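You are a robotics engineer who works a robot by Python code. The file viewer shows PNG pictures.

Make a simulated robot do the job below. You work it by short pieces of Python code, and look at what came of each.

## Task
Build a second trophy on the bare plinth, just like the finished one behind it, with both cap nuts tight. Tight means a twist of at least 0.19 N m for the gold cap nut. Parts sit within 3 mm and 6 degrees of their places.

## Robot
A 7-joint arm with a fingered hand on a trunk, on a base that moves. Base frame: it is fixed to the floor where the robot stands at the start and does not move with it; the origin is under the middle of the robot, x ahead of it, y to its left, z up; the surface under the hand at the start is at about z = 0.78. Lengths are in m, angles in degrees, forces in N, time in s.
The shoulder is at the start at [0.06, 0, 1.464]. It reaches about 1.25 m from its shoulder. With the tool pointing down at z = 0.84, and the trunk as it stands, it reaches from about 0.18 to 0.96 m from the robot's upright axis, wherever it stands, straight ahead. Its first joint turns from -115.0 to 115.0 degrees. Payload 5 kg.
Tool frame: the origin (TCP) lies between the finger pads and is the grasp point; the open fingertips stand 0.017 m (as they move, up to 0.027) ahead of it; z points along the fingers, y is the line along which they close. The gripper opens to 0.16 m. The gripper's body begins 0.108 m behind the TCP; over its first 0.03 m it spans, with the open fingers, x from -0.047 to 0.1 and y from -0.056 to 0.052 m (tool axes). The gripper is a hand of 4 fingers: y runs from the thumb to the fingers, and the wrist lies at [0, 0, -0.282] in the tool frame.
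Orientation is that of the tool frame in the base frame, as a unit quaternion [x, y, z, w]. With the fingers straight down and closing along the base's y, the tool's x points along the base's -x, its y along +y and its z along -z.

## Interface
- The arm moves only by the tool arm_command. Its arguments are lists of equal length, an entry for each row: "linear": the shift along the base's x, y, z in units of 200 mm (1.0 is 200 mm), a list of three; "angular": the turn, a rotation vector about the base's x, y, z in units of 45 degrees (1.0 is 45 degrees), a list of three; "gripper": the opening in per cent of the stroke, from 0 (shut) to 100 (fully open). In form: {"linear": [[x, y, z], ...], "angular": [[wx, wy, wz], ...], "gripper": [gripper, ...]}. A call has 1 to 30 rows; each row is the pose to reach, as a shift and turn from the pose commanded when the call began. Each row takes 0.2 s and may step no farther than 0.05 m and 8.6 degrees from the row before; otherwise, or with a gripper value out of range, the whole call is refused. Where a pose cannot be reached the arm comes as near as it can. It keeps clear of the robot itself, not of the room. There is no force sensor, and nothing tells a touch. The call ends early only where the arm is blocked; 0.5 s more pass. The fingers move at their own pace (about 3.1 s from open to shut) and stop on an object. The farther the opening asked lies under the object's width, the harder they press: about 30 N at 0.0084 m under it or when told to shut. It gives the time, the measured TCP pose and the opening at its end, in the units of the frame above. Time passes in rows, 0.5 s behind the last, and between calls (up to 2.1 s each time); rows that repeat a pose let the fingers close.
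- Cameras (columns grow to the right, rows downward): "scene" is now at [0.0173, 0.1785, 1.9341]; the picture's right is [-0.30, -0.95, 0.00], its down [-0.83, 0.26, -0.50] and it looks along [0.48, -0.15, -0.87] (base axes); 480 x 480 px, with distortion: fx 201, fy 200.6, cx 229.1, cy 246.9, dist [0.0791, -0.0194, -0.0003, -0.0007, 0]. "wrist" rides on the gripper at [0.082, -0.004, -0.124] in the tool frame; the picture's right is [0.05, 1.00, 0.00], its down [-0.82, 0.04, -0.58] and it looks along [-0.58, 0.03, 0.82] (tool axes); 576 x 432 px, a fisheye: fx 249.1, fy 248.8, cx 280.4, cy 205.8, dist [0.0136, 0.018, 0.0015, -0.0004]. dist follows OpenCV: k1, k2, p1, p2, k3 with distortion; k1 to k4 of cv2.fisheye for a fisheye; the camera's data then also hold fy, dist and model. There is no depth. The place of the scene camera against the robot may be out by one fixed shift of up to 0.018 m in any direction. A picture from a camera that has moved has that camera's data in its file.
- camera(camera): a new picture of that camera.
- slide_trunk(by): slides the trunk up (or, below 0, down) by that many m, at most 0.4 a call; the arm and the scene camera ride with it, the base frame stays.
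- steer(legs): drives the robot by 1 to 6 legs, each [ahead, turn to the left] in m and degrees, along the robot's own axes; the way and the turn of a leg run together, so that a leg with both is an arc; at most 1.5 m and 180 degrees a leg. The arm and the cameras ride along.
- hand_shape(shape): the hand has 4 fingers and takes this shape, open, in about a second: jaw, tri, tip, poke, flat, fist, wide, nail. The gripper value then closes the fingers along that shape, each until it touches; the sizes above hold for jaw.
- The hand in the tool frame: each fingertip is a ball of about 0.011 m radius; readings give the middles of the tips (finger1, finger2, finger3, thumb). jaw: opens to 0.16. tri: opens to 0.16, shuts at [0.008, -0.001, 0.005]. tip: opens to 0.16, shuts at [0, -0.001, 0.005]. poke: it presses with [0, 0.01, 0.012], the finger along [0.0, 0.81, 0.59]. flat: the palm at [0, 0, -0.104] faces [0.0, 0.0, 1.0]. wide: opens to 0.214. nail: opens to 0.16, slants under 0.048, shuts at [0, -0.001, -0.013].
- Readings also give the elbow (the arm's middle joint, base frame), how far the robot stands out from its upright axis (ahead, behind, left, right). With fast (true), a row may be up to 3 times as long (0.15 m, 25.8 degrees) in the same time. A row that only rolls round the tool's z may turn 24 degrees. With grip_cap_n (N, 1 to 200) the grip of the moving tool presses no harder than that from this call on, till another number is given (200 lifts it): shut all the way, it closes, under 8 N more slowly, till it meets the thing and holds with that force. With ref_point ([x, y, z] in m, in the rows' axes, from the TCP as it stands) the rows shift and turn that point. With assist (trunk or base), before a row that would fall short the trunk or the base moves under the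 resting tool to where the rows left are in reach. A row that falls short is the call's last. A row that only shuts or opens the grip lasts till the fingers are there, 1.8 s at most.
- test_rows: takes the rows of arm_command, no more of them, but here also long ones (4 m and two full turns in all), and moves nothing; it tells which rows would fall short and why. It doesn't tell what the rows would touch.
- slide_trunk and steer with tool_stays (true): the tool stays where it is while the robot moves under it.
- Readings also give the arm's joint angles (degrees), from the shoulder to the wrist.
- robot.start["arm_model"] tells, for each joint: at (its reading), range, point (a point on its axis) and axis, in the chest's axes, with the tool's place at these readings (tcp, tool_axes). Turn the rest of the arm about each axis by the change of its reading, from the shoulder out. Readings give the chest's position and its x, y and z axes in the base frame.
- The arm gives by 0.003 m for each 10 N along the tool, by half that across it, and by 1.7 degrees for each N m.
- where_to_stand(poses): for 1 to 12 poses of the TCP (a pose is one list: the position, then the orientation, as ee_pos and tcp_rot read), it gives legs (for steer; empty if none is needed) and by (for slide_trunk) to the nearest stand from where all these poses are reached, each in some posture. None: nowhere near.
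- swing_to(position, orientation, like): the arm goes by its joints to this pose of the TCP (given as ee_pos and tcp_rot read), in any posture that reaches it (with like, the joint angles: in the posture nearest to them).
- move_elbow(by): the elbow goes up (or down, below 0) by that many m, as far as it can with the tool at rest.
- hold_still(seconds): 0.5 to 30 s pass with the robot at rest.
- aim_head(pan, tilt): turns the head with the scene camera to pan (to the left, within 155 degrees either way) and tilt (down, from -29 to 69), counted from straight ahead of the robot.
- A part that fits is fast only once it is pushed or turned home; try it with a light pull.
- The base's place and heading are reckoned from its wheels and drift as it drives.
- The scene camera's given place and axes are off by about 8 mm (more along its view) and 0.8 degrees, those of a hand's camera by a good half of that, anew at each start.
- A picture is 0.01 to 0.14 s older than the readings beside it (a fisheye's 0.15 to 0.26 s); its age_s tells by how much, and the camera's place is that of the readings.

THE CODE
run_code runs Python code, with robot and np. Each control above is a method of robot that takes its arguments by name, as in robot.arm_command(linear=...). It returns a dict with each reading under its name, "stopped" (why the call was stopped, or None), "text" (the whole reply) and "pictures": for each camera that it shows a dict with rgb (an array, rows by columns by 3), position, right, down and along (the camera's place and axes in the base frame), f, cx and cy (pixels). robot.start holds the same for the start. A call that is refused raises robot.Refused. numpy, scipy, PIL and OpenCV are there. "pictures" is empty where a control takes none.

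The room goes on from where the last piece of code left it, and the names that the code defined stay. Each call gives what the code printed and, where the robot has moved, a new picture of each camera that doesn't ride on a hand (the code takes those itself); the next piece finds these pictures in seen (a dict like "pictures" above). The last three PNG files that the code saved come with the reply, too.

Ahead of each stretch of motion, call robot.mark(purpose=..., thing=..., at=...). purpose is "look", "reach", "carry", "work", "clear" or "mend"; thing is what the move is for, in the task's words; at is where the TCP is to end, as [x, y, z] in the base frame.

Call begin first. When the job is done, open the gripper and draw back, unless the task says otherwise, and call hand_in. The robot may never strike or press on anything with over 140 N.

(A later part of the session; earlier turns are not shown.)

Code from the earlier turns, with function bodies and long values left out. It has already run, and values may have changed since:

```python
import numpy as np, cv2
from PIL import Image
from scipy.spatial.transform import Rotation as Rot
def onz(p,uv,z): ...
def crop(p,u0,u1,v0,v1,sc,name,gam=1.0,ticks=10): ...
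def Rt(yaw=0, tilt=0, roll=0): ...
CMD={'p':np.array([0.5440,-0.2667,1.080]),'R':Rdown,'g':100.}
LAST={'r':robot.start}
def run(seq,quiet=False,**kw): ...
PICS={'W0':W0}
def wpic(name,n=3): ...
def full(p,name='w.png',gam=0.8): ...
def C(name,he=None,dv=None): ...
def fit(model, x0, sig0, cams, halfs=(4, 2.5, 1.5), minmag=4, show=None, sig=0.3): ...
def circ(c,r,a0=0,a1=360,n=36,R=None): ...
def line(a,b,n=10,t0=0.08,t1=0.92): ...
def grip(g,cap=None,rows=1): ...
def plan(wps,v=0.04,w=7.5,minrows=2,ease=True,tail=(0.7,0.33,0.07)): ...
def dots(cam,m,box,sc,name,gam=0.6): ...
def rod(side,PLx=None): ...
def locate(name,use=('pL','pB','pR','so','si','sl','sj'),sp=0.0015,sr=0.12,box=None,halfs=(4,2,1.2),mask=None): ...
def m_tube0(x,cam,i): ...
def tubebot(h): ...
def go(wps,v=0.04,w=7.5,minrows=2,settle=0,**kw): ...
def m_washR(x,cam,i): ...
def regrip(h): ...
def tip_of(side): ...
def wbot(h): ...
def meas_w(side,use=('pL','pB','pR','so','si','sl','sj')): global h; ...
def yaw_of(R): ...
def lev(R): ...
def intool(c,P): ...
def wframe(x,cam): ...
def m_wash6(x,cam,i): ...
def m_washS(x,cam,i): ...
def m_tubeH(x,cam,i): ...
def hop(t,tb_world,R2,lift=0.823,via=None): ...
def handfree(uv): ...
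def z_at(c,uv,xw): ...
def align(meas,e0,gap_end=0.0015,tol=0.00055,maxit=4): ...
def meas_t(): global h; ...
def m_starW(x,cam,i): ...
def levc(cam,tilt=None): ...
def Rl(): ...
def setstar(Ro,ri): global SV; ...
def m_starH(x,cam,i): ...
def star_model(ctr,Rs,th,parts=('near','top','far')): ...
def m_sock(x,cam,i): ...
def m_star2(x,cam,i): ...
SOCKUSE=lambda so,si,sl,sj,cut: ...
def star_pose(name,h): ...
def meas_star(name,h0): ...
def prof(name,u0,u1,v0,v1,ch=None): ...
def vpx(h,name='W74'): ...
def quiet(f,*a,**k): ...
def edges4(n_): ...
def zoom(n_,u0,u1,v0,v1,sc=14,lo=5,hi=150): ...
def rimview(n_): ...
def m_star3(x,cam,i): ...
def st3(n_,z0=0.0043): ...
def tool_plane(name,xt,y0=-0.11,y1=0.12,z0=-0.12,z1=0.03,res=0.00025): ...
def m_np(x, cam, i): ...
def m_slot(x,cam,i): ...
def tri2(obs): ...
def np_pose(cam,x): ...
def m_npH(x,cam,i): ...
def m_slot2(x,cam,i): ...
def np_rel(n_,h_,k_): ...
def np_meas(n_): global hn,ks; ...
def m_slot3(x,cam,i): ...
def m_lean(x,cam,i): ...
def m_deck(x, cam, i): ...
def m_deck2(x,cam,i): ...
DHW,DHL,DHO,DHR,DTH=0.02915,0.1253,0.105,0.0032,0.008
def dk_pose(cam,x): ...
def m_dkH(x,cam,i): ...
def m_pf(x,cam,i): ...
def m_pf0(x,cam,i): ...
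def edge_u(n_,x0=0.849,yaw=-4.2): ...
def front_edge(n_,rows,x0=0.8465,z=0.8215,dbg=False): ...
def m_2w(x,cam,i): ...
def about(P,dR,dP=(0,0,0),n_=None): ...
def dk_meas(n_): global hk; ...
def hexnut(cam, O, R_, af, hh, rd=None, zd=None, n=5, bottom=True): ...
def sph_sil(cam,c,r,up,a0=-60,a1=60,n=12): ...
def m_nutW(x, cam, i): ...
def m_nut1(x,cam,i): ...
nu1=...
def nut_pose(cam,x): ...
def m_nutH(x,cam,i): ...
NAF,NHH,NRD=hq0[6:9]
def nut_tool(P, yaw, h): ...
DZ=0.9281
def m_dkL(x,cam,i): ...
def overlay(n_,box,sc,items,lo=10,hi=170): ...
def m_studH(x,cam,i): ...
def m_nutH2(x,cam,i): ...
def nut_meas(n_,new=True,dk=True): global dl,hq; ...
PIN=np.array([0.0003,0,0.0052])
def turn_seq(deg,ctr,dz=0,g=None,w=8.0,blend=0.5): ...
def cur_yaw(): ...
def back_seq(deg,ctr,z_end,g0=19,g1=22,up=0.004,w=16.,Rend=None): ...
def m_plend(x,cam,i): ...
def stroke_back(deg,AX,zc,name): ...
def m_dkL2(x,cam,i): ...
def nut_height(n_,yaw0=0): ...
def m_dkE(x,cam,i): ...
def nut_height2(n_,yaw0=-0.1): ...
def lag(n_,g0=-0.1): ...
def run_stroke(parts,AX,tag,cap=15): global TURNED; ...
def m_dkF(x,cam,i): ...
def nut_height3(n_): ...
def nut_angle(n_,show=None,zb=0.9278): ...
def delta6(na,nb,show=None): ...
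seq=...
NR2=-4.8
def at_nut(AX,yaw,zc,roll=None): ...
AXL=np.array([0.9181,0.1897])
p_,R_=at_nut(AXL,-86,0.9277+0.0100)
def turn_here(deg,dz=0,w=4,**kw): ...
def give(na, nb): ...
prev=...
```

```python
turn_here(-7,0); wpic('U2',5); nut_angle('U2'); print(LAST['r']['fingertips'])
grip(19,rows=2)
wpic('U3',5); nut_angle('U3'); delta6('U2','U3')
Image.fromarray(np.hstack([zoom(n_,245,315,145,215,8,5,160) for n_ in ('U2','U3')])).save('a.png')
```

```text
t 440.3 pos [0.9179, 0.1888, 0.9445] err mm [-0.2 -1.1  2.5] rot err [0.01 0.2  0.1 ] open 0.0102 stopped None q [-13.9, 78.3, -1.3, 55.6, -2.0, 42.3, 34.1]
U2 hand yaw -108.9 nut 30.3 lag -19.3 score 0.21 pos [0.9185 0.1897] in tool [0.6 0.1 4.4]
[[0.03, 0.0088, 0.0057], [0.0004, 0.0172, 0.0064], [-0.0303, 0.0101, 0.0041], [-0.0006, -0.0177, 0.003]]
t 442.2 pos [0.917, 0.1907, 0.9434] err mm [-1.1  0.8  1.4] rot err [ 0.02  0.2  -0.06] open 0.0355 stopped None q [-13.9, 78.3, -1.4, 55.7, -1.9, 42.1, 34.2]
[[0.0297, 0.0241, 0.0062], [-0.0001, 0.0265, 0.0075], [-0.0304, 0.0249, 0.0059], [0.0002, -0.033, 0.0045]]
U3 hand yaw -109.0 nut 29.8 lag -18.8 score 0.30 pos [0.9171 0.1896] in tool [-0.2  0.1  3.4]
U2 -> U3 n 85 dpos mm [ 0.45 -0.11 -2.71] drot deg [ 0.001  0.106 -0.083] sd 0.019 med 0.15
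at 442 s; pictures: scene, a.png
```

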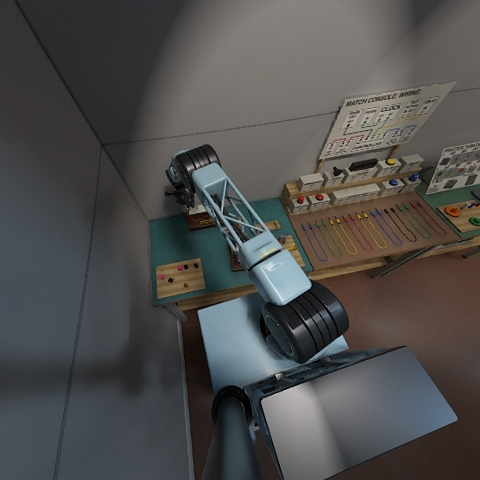

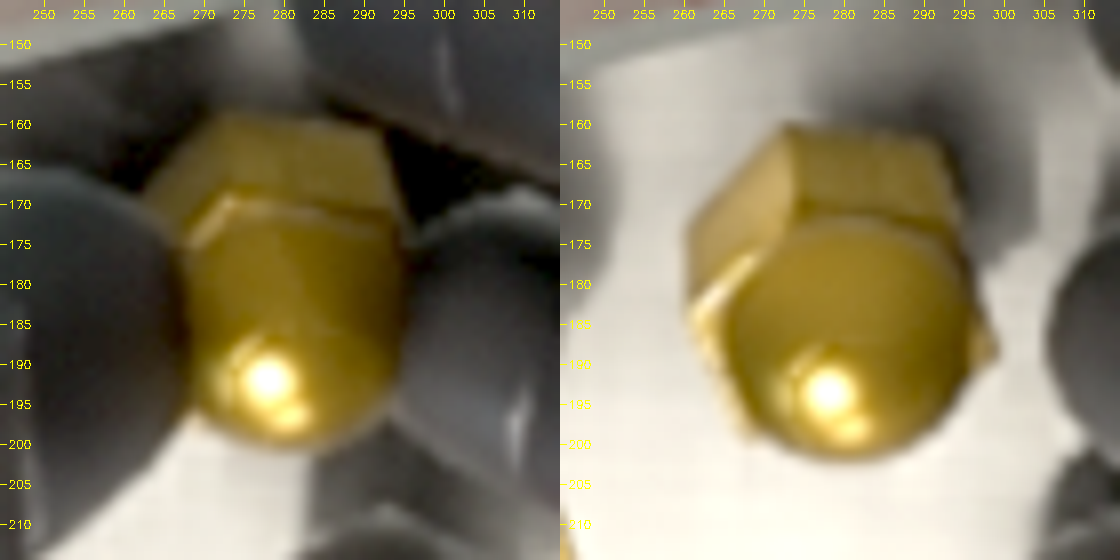

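```python
def final_twist(AX,flat_yaw,tag,zc=0.9377,deg=30,cap=25):
    p_,R_=at_nut(AX,flat_yaw+6,zc)
    go([(p_+[0,0,0.002],R_,19),(p_,R_,17)],v=0.003,w=8,quiet=True)
    grip(6,cap,rows=5)
    c0=CMD['p']+CMD['R'].apply(PIN); p0,R0=CMD['p'].copy(),CMD['R']; dn=np.array([0,0,-0.003])
    seq=[(p0+dn*0.6,R0,6.),(p0+dn,R0,6.)]
    for a in np.linspace(0,-deg,5)[1:]:
        R_=Rot.from_euler('z',a,degrees=True)*R0; seq.append((c0+dn-R_.apply(PIN),R_,6.))
    run(seq); wpic(tag+'a',1); nut_angle(tag+'a'); print(LAST['r']['fingertips'])
    run([(CMD['p']-dn,CMD['R'],19.)]*3); wpic(tag+'b',4); a=nut_angle(tag+'b'); delta6(tag+'a',tag+'b')
    Image.fromarray(np.hstack([zoom(n_,245,315,145,215,8,5,160) for n_ in (tag+'a',tag+'b')])).save('a.png'); return a
a=final_twist(AXL,-90,'V0')
```

```text
t 445.9 pos [0.9176, 0.1903, 0.9446] err mm [-0.6  0.6  1.6] rot err [-0.17  0.    0.08] open 0.0172 stopped None q [-10.4, 77.9, 4.9, 56.8, -8.1, 40.9, 11.0]
[[0.0295, 0.0102, 0.0033], [0.0, 0.0211, 0.0064], [-0.0301, 0.0096, 0.0033], [0.0003, -0.0208, 0.0031]]
t 447.7 pos [0.9165, 0.1901, 0.9426] err mm [-1.5  0.1  2.6] rot err [-0.11  0.18  0.13] open 0.0131 stopped None q [-14.7, 78.5, -2.8, 55.5, -0.3, 42.4, 38.4]
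V0a hand yaw -113.8 nut 30.0 lag -23.8 score 0.21 pos [0.9179 0.1901] in tool [0.5 0.8 2.6]
[[0.0304, 0.0077, 0.0045], [0.0004, 0.0179, 0.0064], [-0.0296, 0.0079, 0.0039], [-0.0001, -0.0161, 0.0013]]
t 448.8 pos [0.92, 0.188, 0.9439] err mm [ 2.  -2.   0.9] rot err [ 0.03 -0.01 -0.18] open 0.0297 stopped None q [-14.7, 78.4, -2.9, 55.4, -0.3, 42.4, 38.5]
V0b hand yaw -114.1 nut 28.2 lag -22.3 score 0.25 pos [0.9178 0.1888] in tool [ 0.  -1.2  3.8]
V0a -> V0b n 80 dpos mm [ 2.05 -1.53  0.66] drot deg [ 0.022  0.078 -0.619] sd 0.02 med 0.13
at 449 s; pictures: scene, a.png
```

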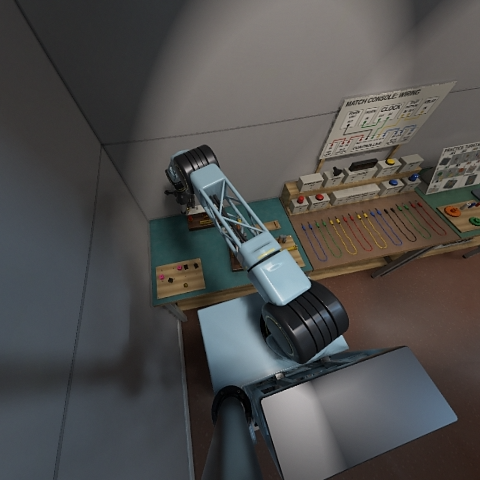

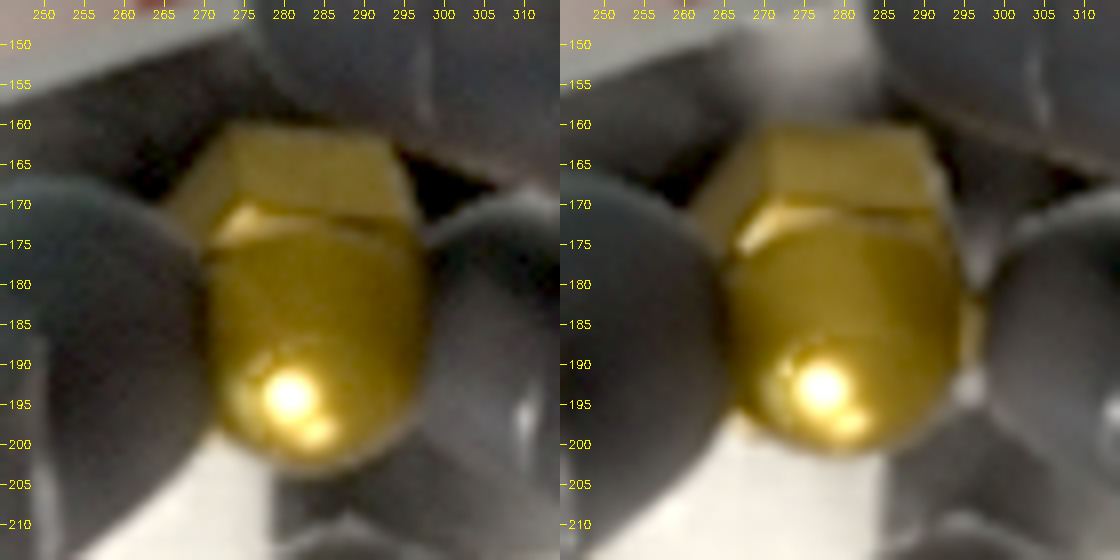

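```python
robot.mark(purpose='clear',thing='gold cap nut',at=[0.90,0.21,1.0])
p0=CMD['p'].copy(); NROLL=-4.0
Rn1=Rt(nu1[3]-90,0,NROLL); print(nu1[3]-90)
seq=plan([(p0+[0,0,0.02],None,21),(p0+[-0.005,0.004,0.05],None),([0.84,0.25,1.0],Rt(-100,0,-4)),([0.62,0.31,0.95],Rn1,22),([nu1[0],nu1[1],0.865],Rn1,22)],v=[0.012,0.025,0.04,0.045,0.04])
run(seq[:9],quiet=True); wpic('W139',1)
robot.mark(purpose='reach',thing='gold cap nut',at=[float(nu1[0]),float(nu1[1]),0.808])
run(seq[9:]+[seq[-1]]*2)
wpic('W140',4); full(PICS['W140'])
VISC={}; nu1=fit(m_nut1,[nu1[0],nu1[1],0.7915,nu1[3],NAF,NHH],[.003,.003,.0002,10,.0005,.0005],[C('W140')],halfs=(4,2,1.2),minmag=2,show='b.png')
Image.fromarray(crop(PICS['W139'],150,450,100,350,4,None,0.7)).save('a.png')
```

```text
-55.637574715641804
t 453.8 pos [0.4786, 0.3154, 0.8663] err mm [0.4 0.  1.3] rot err [0.08 0.12 0.05] open 0.0354 stopped None q [-38.5, 67.0, -1.7, 114.9, -14.3, -6.0, 17.8]
fit [0.47767, 0.31387, 0.7915, 35.41296, 0.02145, 0.01538] sd [0.00019, 0.00021, 0.0002, 2.15958, 0.00026, 0.00046] n 25 med 0.17
at 454 s; pictures: scene, w.png, b.png, a.png
```

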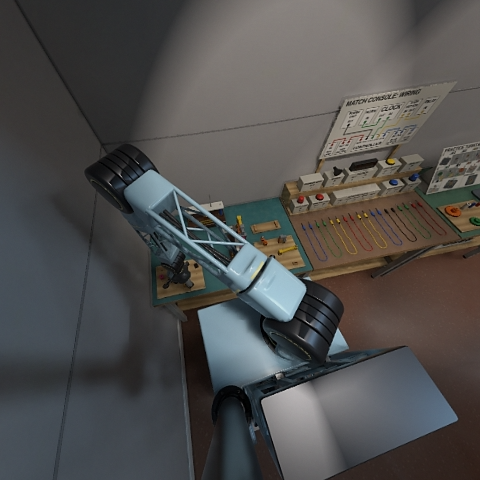

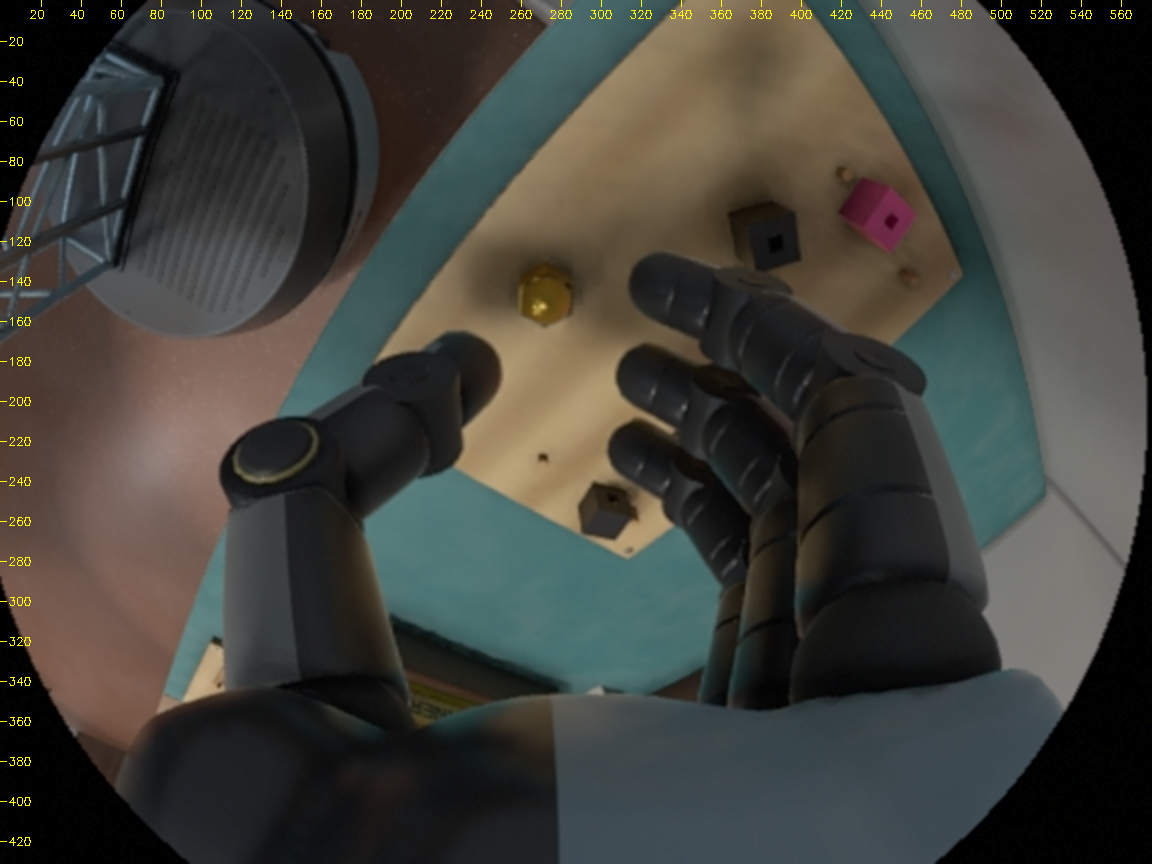

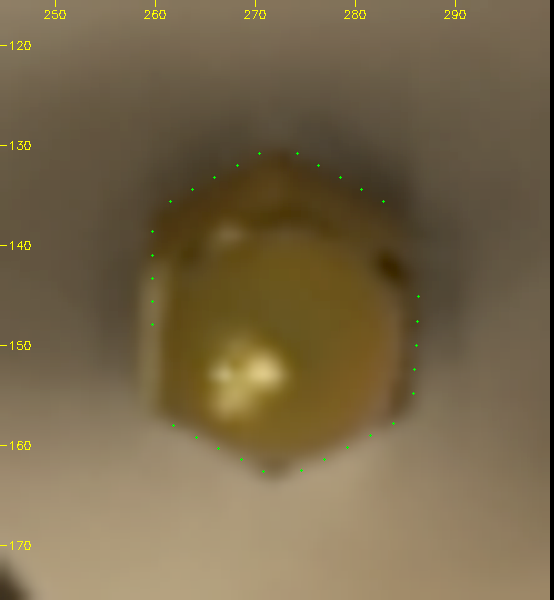

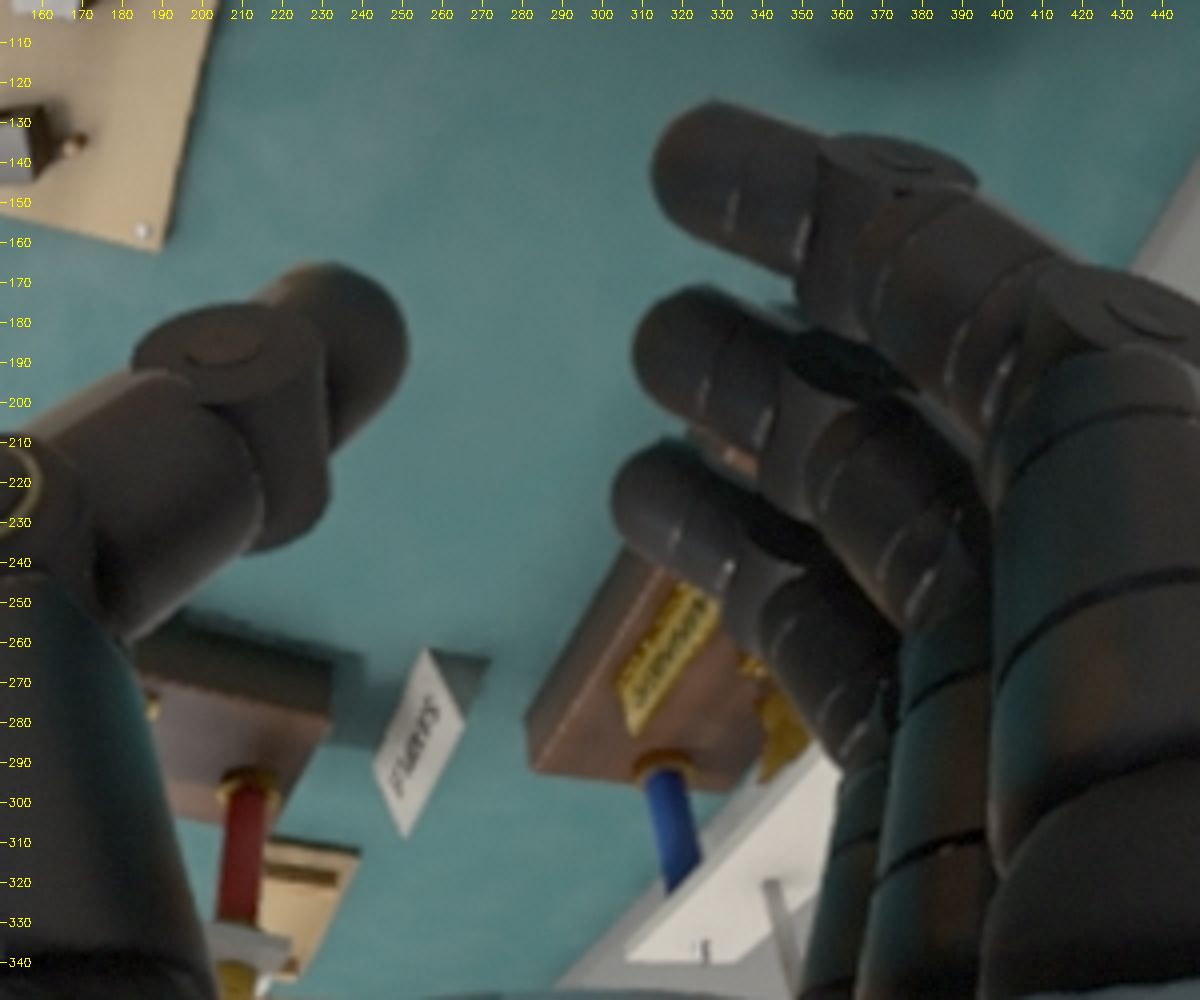

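```python
Rn1=Rt(nu1[3]-90,0,NROLL)
tg=np.array([nu1[0],nu1[1]+0.0005,0.7915+0.0112])-Rn1.apply([0,-0.0005,0.0052]); print(tg)
go([(tg+[0,0,0.02],Rn1,20),(tg,Rn1,18)],v=[0.03,0.01],settle=0)
grip(8,12,rows=3)
robot.mark(purpose='carry',thing='gold cap nut',at=[0.903,-0.02,0.95])
hq=np.array([-0.0004,0.0,0.0178,0.065,-0.005,-0.03])
RODR=np.array([0.9027,-0.0203,0.938])
tp,Rn=nut_tool(RODR+[0,0,0.027],-76,hq); print(tp)
seq=plan([(tg+[0,0,0.012],None),(tg+[0.003,0,0.05],None),([0.66,0.27,0.99],None),([0.83,0.13,1.07],Rn),([0.875,0.0,1.075],Rn),(tp+[-0.002,-0.010,0.07],Rn),(tp+[0,-0.008,0.015],Rn),(tp,Rn)],v=[0.008,0.025,0.045,0.045,0.04,0.03,0.025,0.008])
run(seq[:6],quiet=True); wpic('W141',1); h_=fit(m_nutH2,hq,[.001,.003,.0005,.05,.015,.05],[C('W141')],halfs=(4,2,1.2),minmag=2,show='b.png'); print(LAST['r']['fingertips'])
assert abs(LAST['r']['fingertips'][1][1]-LAST['r']['fingertips'][3][1])>0.038
run(seq[6:]+[seq[-1]]*2)
wpic('W142',4); full(PICS['W142'])
hq=fit(m_nutH2,hq,[.001,.003,.0003,.05,.015,.05],[C('W142')],halfs=(4,2,1.2),minmag=2,show='b.png')
Image.fromarray(crop(PICS['W142'],230,340,60,220,6,None,0.8)).save('a.png'); print(LAST['r']['fingertips'])
```

```text
[0.4778 0.3144 0.8079]
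t 455.4 pos [0.4788, 0.3149, 0.8089] err mm [1.  0.5 1. ] rot err [-0.25  0.01 -0.24] open 0.0283 stopped None q [-39.4, 73.5, -2.4, 110.2, -13.8, -7.9, 17.4]
t 456.9 pos [0.4779, 0.3145, 0.8093] err mm [0.1 0.1 1.4] rot err [-0.2  -0.14 -0.35] open 0.0174 stopped None q [-39.6, 73.6, -2.5, 110.3, -13.7, -8.2, 17.4]
[[0.0304, 0.0141, 0.0044], [0.0003, 0.0221, 0.0064], [-0.0304, 0.013, 0.0052], [0.0, -0.0196, 0.0021]]
[ 0.9015 -0.0203  0.9828]
fit [-1e-05, 0.00122, 0.01766, 0.10233, -0.00354, 0.01626] sd [0.00023, 0.0002, 0.00043, 0.02013, 0.0124, 0.02087] n 39 med 0.17
[[0.031, 0.0134, 0.0038], [0.0001, 0.0221, 0.0072], [-0.03, 0.0116, 0.0034], [0.0, -0.0196, 0.0021]]
t 463.5 pos [0.9026, -0.0221, 0.9832] err mm [ 1.1 -1.8  0.4] rot err [-0.06 -0.24 -0.11] open 0.0139 stopped None q [8.5, 71.1, 12.2, 67.8, -16.4, 38.9, -6.3]
fit [0.00082, -0.00028, 0.01796, 0.06215, -0.02393, -0.00882] sd [0.00019, 0.00021, 0.00028, 0.01987, 0.01247, 0.02534] n 40 med 0.23
[[0.03, 0.0144, 0.0064], [0.0006, 0.0212, 0.0067], [-0.0306, 0.0143, 0.006], [0.0007, -0.0211, 0.0054]]
at 464 s; pictures: scene, w.png, b.png, a.png
```

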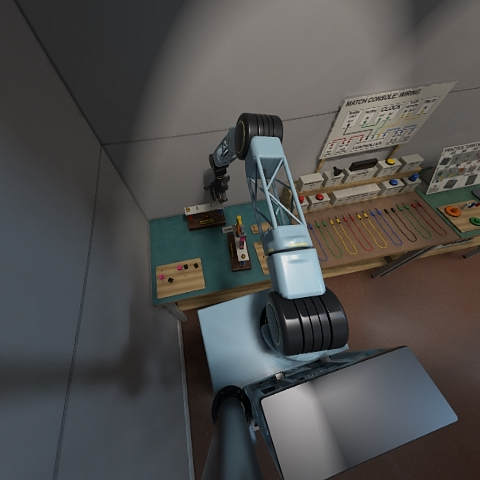

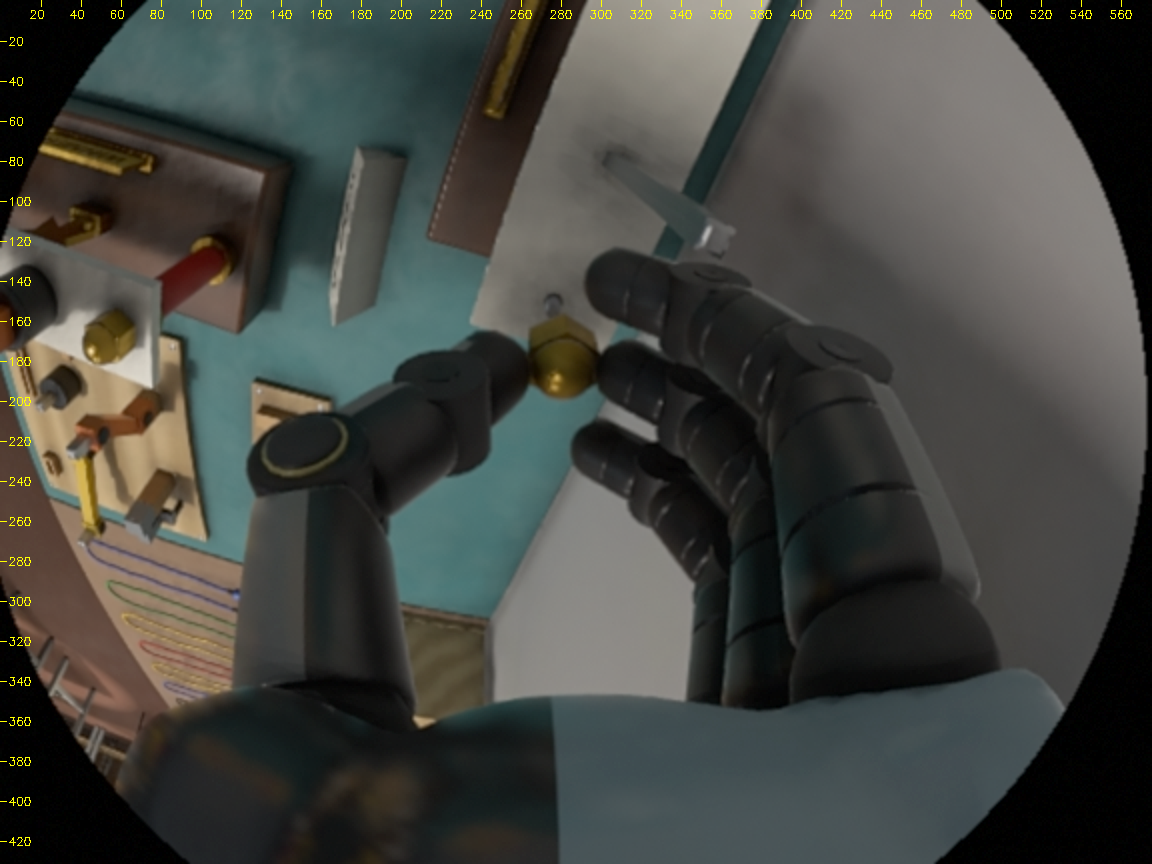

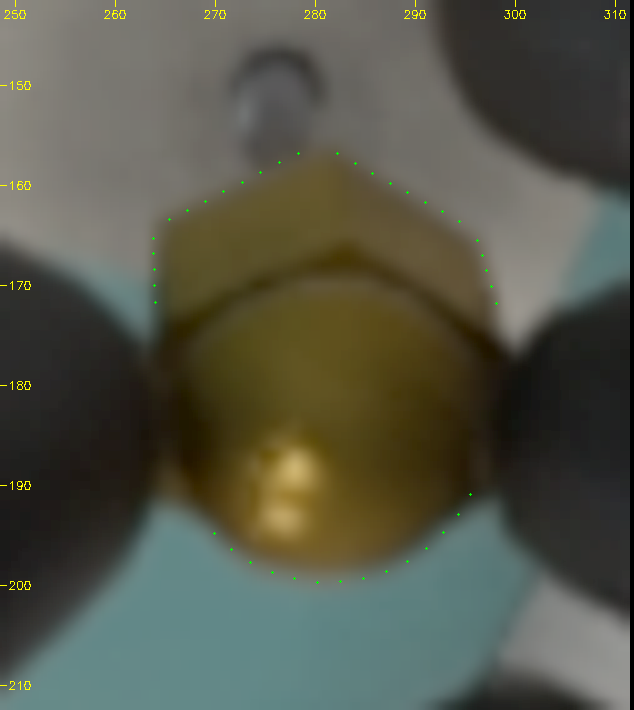

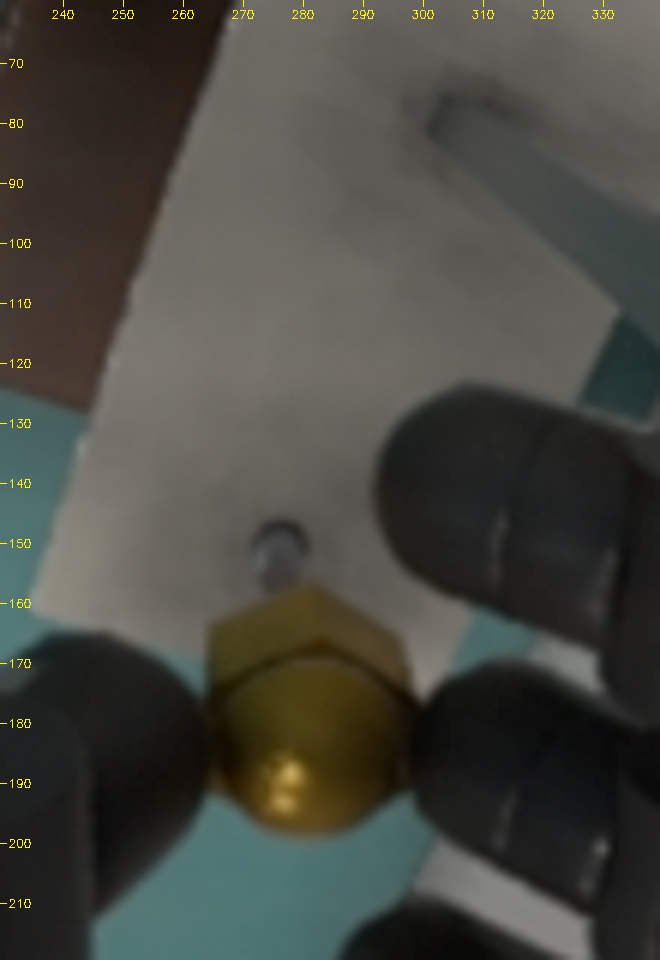

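```python
def m_dkR(x,cam,i):
    O=np.array([x[0],x[1],DZ]); Rb=Rot.from_euler('z',x[2],degrees=True); V=lambda a,b,z=0:O+Rb.apply([a,b+DHO,z]); hw=DHW   # origin: right hole
    m=[line(V(-hw,-0.11),V(-hw,-0.01),20,.05,.95),line(V(hw,-0.035),V(hw,0.0),8,.05,.95),line(V(-hw,-DHL),V(hw,-DHL),6,.03,.2)]
    if HOLEV: m+=[circ(O,0.0035,30,170,n=10)]
    return m
HOLEV=True
dr=fit(m_dkR,[0.9027,-0.0203,-4.1],[.003,.003,1],[C('W142')],halfs=(4,2,1.2),minmag=1.5,show='a.png')
print(onz(C('W142'),(276.2,150.4),DZ),onz(C('W142'),(276.0,151.2),DZ))
O,R_=nut_pose(C('W142'),hq); print(O,R_.apply([0,0,1]))
Image.fromarray(overlay('W142',(258,293,135,170),20,[(circ([dr[0],dr[1],DZ],0.0035,n=24)[0],(255,255,0)),(circ([dr[0],dr[1]-0.0005,0.938],0.0029,n=24)[0],(0,255,0))],10,130)).save('b.png')
lt=tri2([('W142',(358,118.5)),('W123',(80,357))]) if False else onz(C('W142'),(358,118.5),1.0325); print(lt)
```

```text
fit [0.90196, -0.0188, -4.06262] sd [0.00015, 0.00017, 0.1419] n 43 med 0.21
[[ 0.9022 -0.0191  0.9281]] [[ 0.9022 -0.0198  0.9281]]
[ 0.9024 -0.0198  0.9647] [-0.0102  0.019   0.9998]
[[0.907  0.0413 1.0325]]
at 464 s; pictures: a.png, b.png
```

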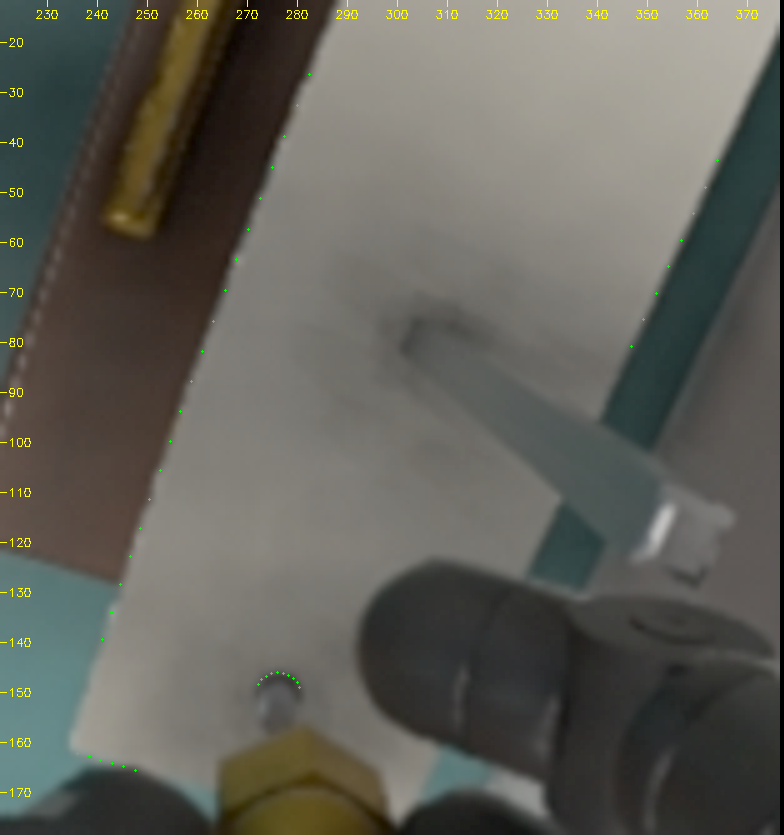

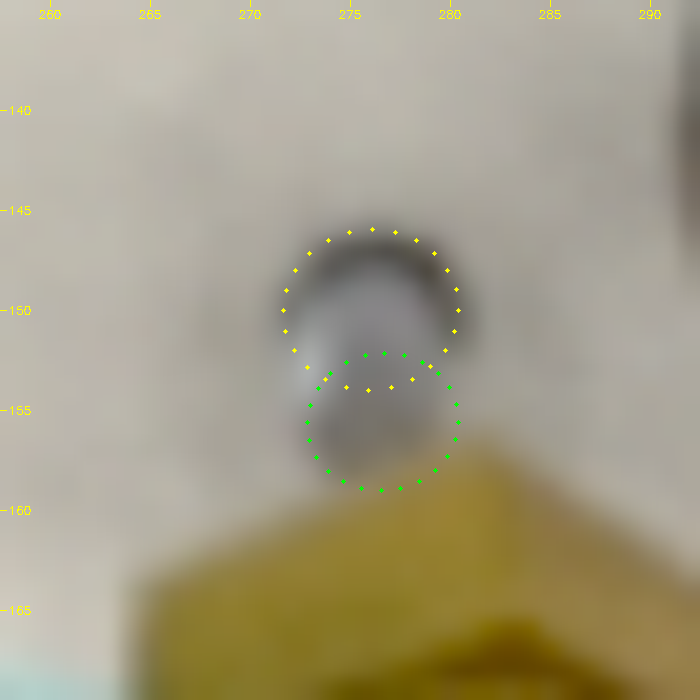

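```python
def m_lrod(x,cam,i):
    Rb=Rot.from_euler('z',-4.1,degrees=True); q=x[2]; cs=[np.array([x[0],x[1],0])+Rb.apply([a*q,b*q,0]) for a,b in ((1,1),(-1,1),(-1,-1),(1,-1))]
    d=np.array([x[0],x[1]])-cam['position'][:2]; s=VISC.setdefault('lr',[np.cross(d,c[:2]-cam['position'][:2])/np.dot(d,c[:2]-cam['position'][:2]) for c in cs])
    return [line(cs[k]+[0,0,DZ+0.01],cs[k]+[0,0,DZ+0.095],14) for k in (int(np.argmin(s)),int(np.argmax(s)))]
VISC={}; lr0=fit(m_lrod,[0.9065,0.041,0.003],[.002,.002,.0002],[C('W142')],halfs=(4,2,1.2),minmag=1.0,show='c.png')
ROFF=np.array([0.9018,-0.0197])-lr0[:2]; RDX=0.9018-dr[0]
up=R_.apply([0,0,1]); dR=Rot.from_rotvec(np.cross(up,[0,0,1])*0.7)
e=np.array([0.9018,-0.0197,0.938])-O
pn,Rn=about(O,dR,e+[0,0,0.002],'W142')
go([(pn+[0,0,0.006],Rn),(pn,Rn)],v=[0.01,0.004],w=2,settle=1)
def nutR_meas(n_):
    global hq
    wpic(n_,5); cam=C(n_); h0=hq.copy(); h0[4]=-0.005
    hq=fit(m_nutH2,h0,[.001,.002,.0003,.05,.015,.05],[cam],halfs=(3,2,1.2),minmag=2,show='b.png'); O,R_=nut_pose(cam,hq)
    VISC.clear(); lr=fit(m_lrod,lr0,[.002,.002,.00005],[cam],halfs=(5,2,1.2),minmag=1.0,show='c.png')
    def m_side(x,cam,i):
        Rb=Rot.from_euler('z',x[2],degrees=True); V=lambda a,b:np.array([x[0],x[1],DZ])+Rb.apply([a,b+DHO,0]); return [line(V(-DHW,-0.10),V(-DHW,-0.01),20,.05,.95)]
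    d_=fit(m_side,dr,[.003,.00001,.3],[cam],halfs=(4,2,1.2),minmag=1.5)
    print('rod-nut by long rod',np.round((lr[:2]+ROFF-O[:2])*1000,2),'x by edge %.2f'%((d_[0]+RDX-O[0])*1000),'nut',O,R_.apply([0,0,1]),LAST['r']['fingertips']); full(PICS[n_])
nutR_meas('W143')
```

```text
fit [0.9065, 0.04104, 0.003] sd [0.00154, 0.00051, 0.00013] n 21 med 0.10
t 465.3 pos [0.902, -0.022, 0.9577] err mm [ 0.9 -1.6 -0.4] rot err [-0.19  0.16  0.08] open 0.0139 stopped None q [8.8, 73.9, 12.6, 65.4, -16.0, 39.3, -7.3]
fit [0.00083, 9e-05, 0.01806, 0.04255, -0.02069, -0.00907] sd [0.00019, 0.00021, 0.00028, 0.02065, 0.01227, 0.02703] n 39 med 0.26
fit [0.90627, 0.04117, 0.003] sd [0.00086, 0.00022, 5e-05] n 23 med 0.13
fit [0.90314, -0.0188, -4.06258] sd [0.00017, 1e-05, 0.15633] n 20 med 0.09
rod-nut by long rod [-1.38  0.36] x by edge 0.03 nut [ 0.9029 -0.0199  0.9399] [-0.0163 -0.0014  0.9999] [[0.03, 0.0144, 0.0064], [0.0006, 0.0212, 0.0067], [-0.0306, 0.0143, 0.006], [0.0007, -0.0211, 0.0054]]
at 465 s; pictures: scene, b.png, c.png, w.png
```

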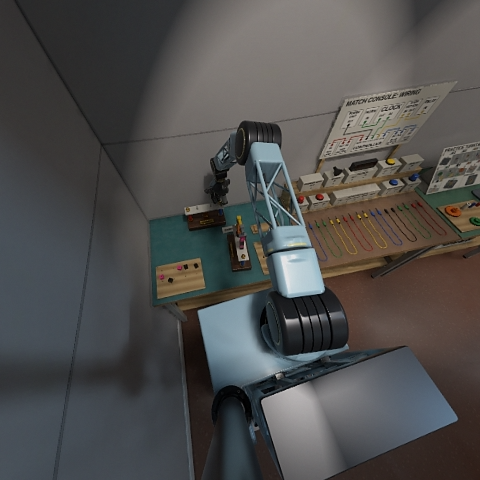

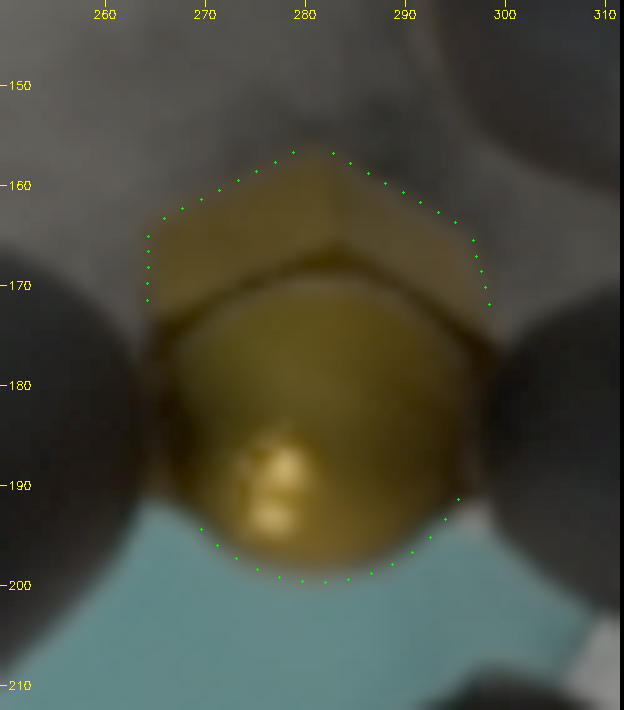

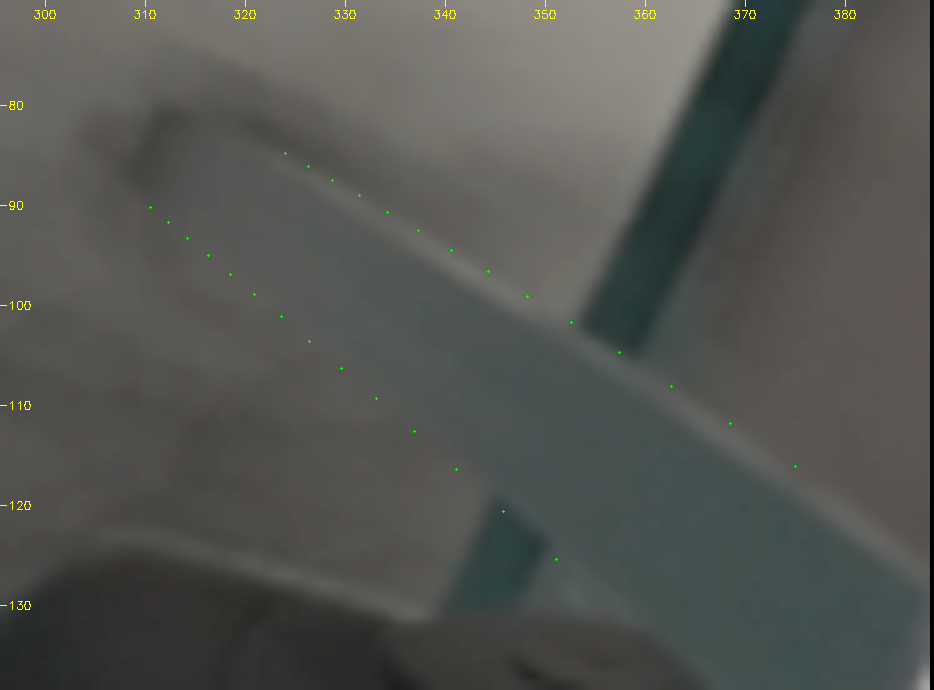

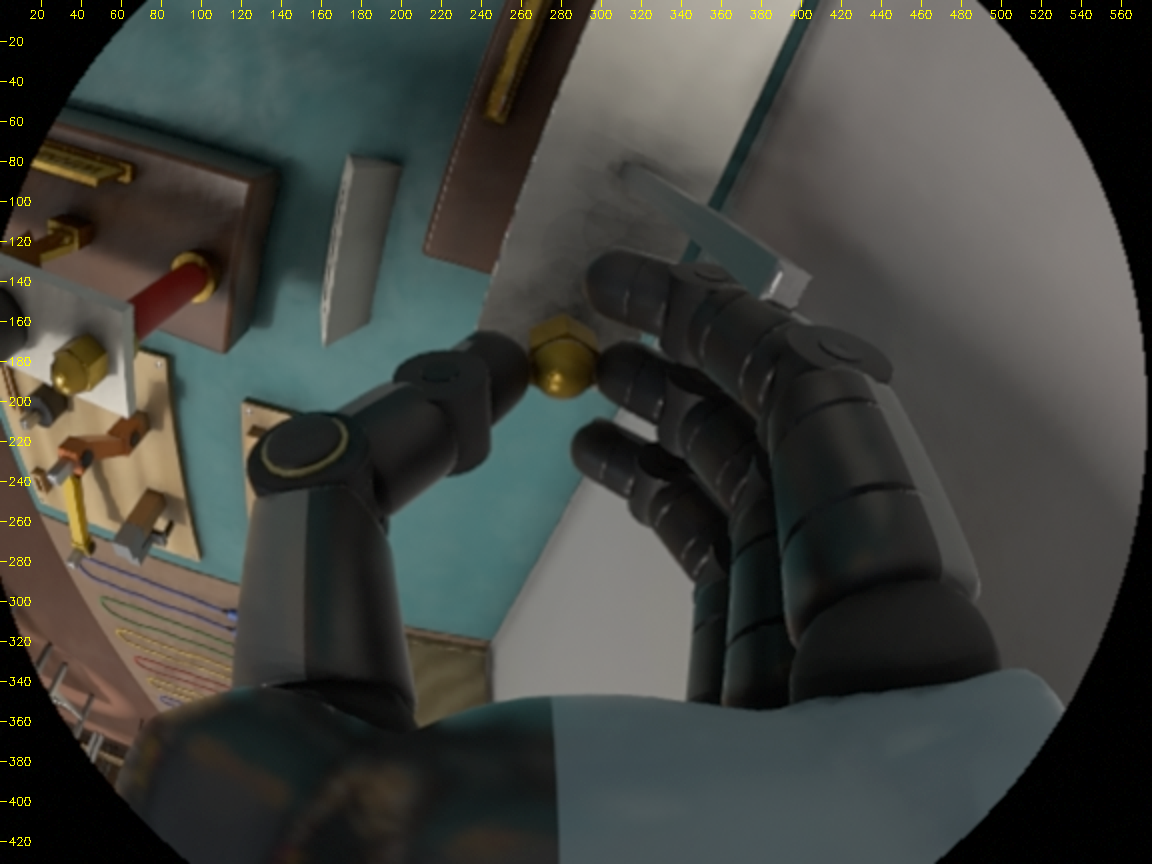

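```python
go([(CMD['p']+[-0.0001,0.0,-0.0105],None)],v=0.003,settle=1)
nutR_meas('W144')
```

```text
t 467.1 pos [0.901, -0.0214, 0.9488] err mm [ 0.  -1.   1.2] rot err [-0.1   0.09  0.09] open 0.0139 stopped None q [8.8, 74.6, 12.6, 65.0, -16.0, 38.9, -7.4]
fit [0.00079, 0.00054, 0.01805, 0.06123, -0.01118, 0.00909] sd [0.0002, 0.00023, 0.00028, 0.02021, 0.01176, 0.02967] n 40 med 0.23
fit [0.90611, 0.04093, 0.003] sd [0.0007, 0.0002, 5e-05] n 26 med 0.08
fit [0.90225, -0.0188, -4.00318] sd [0.00017, 1e-05, 0.15629] n 20 med 0.13
rod-nut by long rod [-1.01  0.02] x by edge -0.33 nut [ 0.9024 -0.0198  0.9307] [ 0.0025 -0.0065  1.    ] [[0.03, 0.0144, 0.0064], [0.0009, 0.0219, 0.0071], [-0.0306, 0.0143, 0.006], [-0.0005, -0.0202, 0.0041]]
at 467 s; pictures: scene, b.png, c.png, w.png
```

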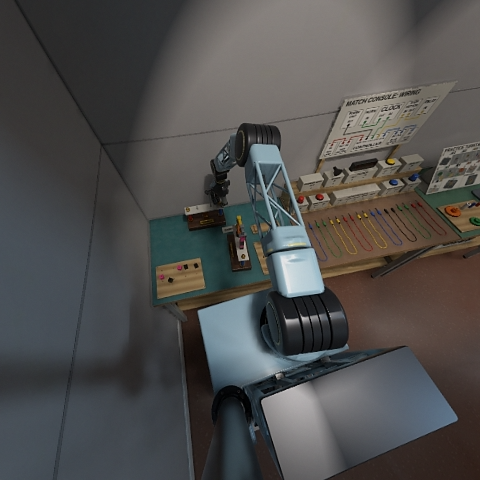

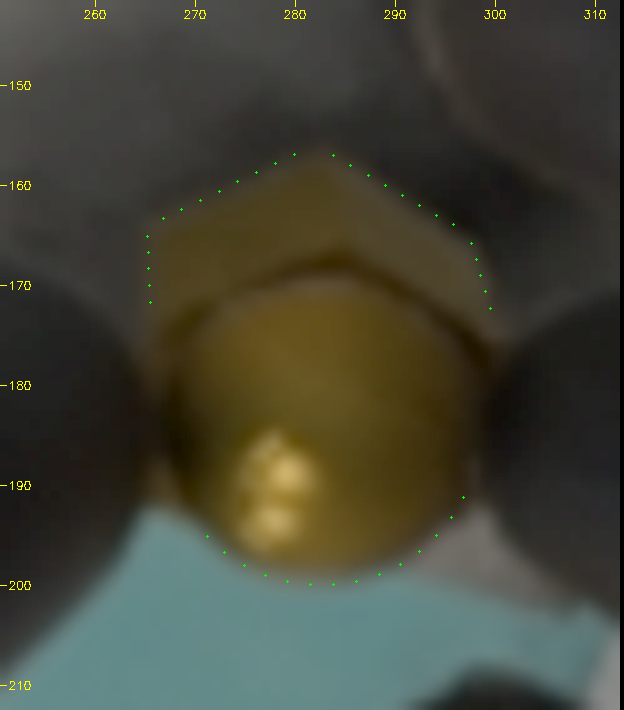

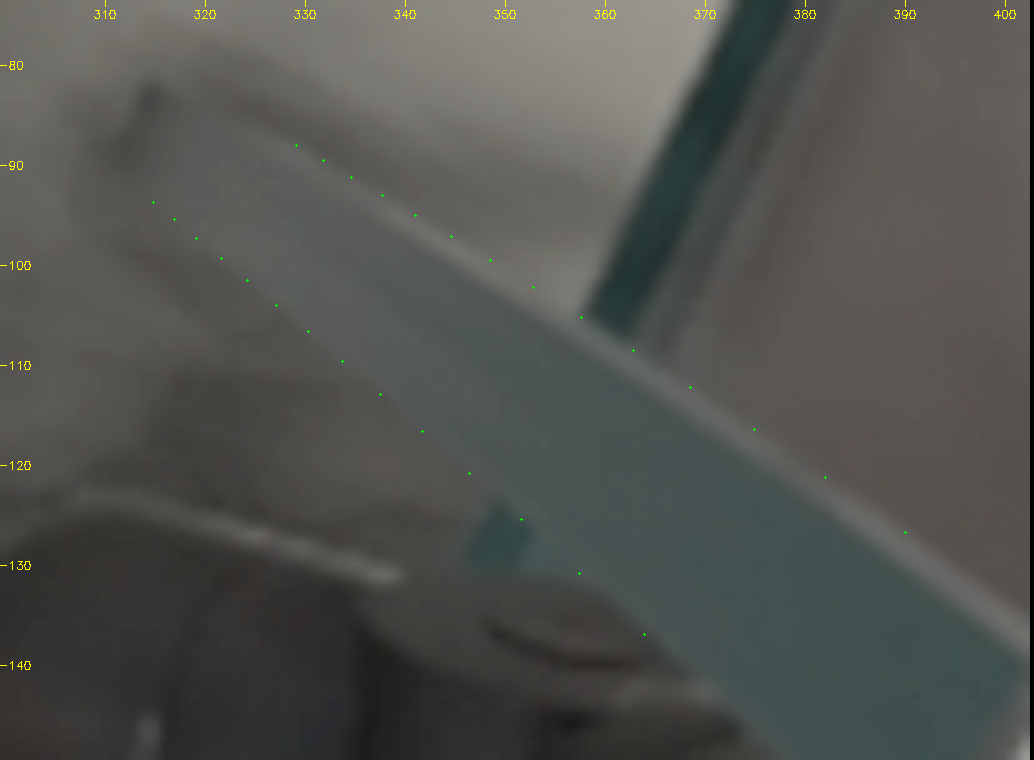

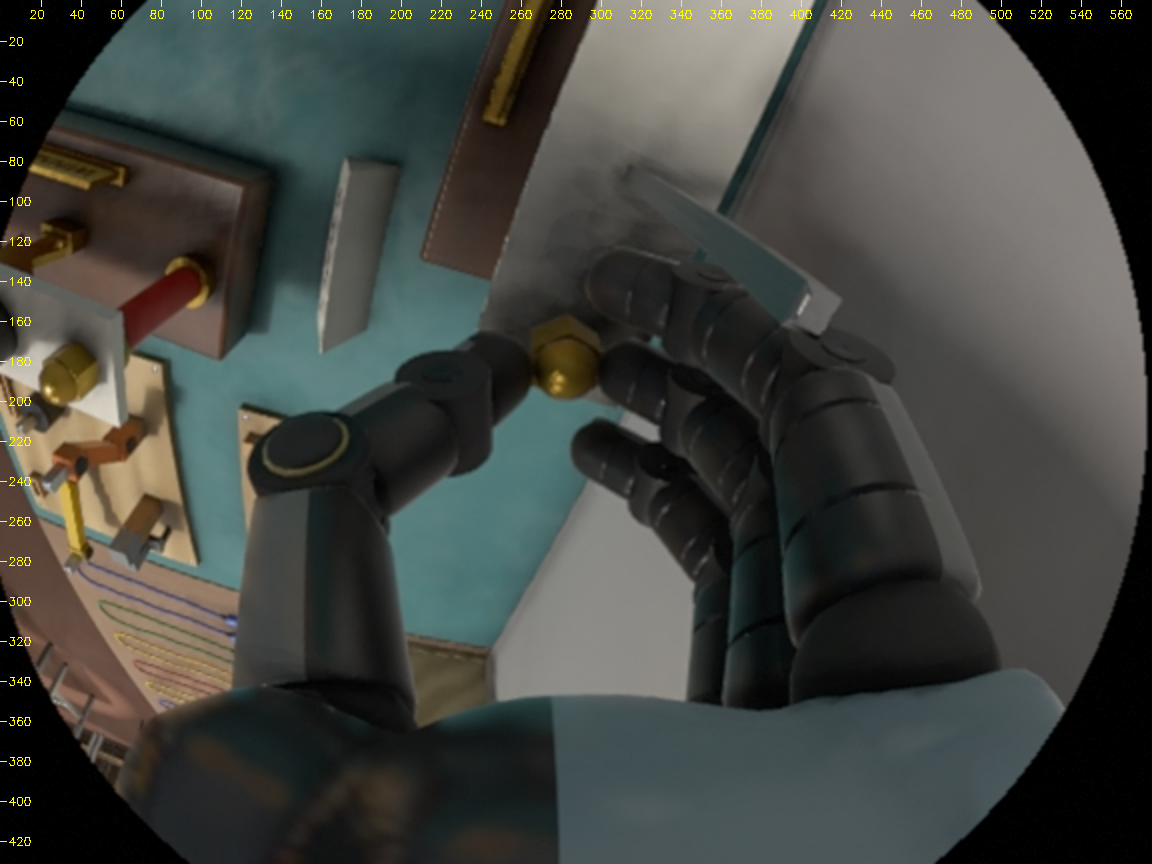

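```python
c0=CMD['p']+CMD['R'].apply(PIN); print(c0); AXR=np.array([0.9018,-0.0203])
robot.mark(purpose='work',thing='gold cap nut',at=[0.902,-0.02,0.946])
seq=turn_seq(-68,AXR,-0.001); run(seq+[seq[-1]]); TURNED=68
wpic('W145',4); nut_angle('W145',zb=0.9305); full(PICS['W145']); print(cur_yaw(),LAST['r']['stands out'])
def rod_in_tool(n_):
    c=C(n_); 
    for z_ in (0.975,1.0,1.032): print(np.round(c['Rtool'].inv().apply(np.array([0.9063,0.041,z_])-c['ttool'])*1000,1),end=' ')
    print()
rod_in_tool('W144'); rod_in_tool('W145')
```

```text
[ 0.9012 -0.02    0.9424]
t 469.6 pos [0.9009, -0.0205, 0.9487] err mm [-0.4 -0.2  2.1] rot err [ 0.02 -0.02 -0.08] open 0.014 stopped None q [-2.1, 74.2, -5.2, 64.9, 4.5, 38.1, 51.5]
W145 hand yaw -144.1 nut 29.9 lag 6.0 score 0.21 pos [ 0.9016 -0.0203] in tool [ 0.5 -0.1  5. ]
-144.06224685134285 [0.983, 0.31, 0.35, 0.35]
[ 59.6  21.7 -24. ] [ 60.1  23.2 -48.9] [ 60.6  25.1 -80.9] 
[ 41.  -45.  -29.5] [ 41.5 -43.5 -54.5] [ 42.2 -41.5 -86.4]
at 470 s; pictures: scene, w.png
```

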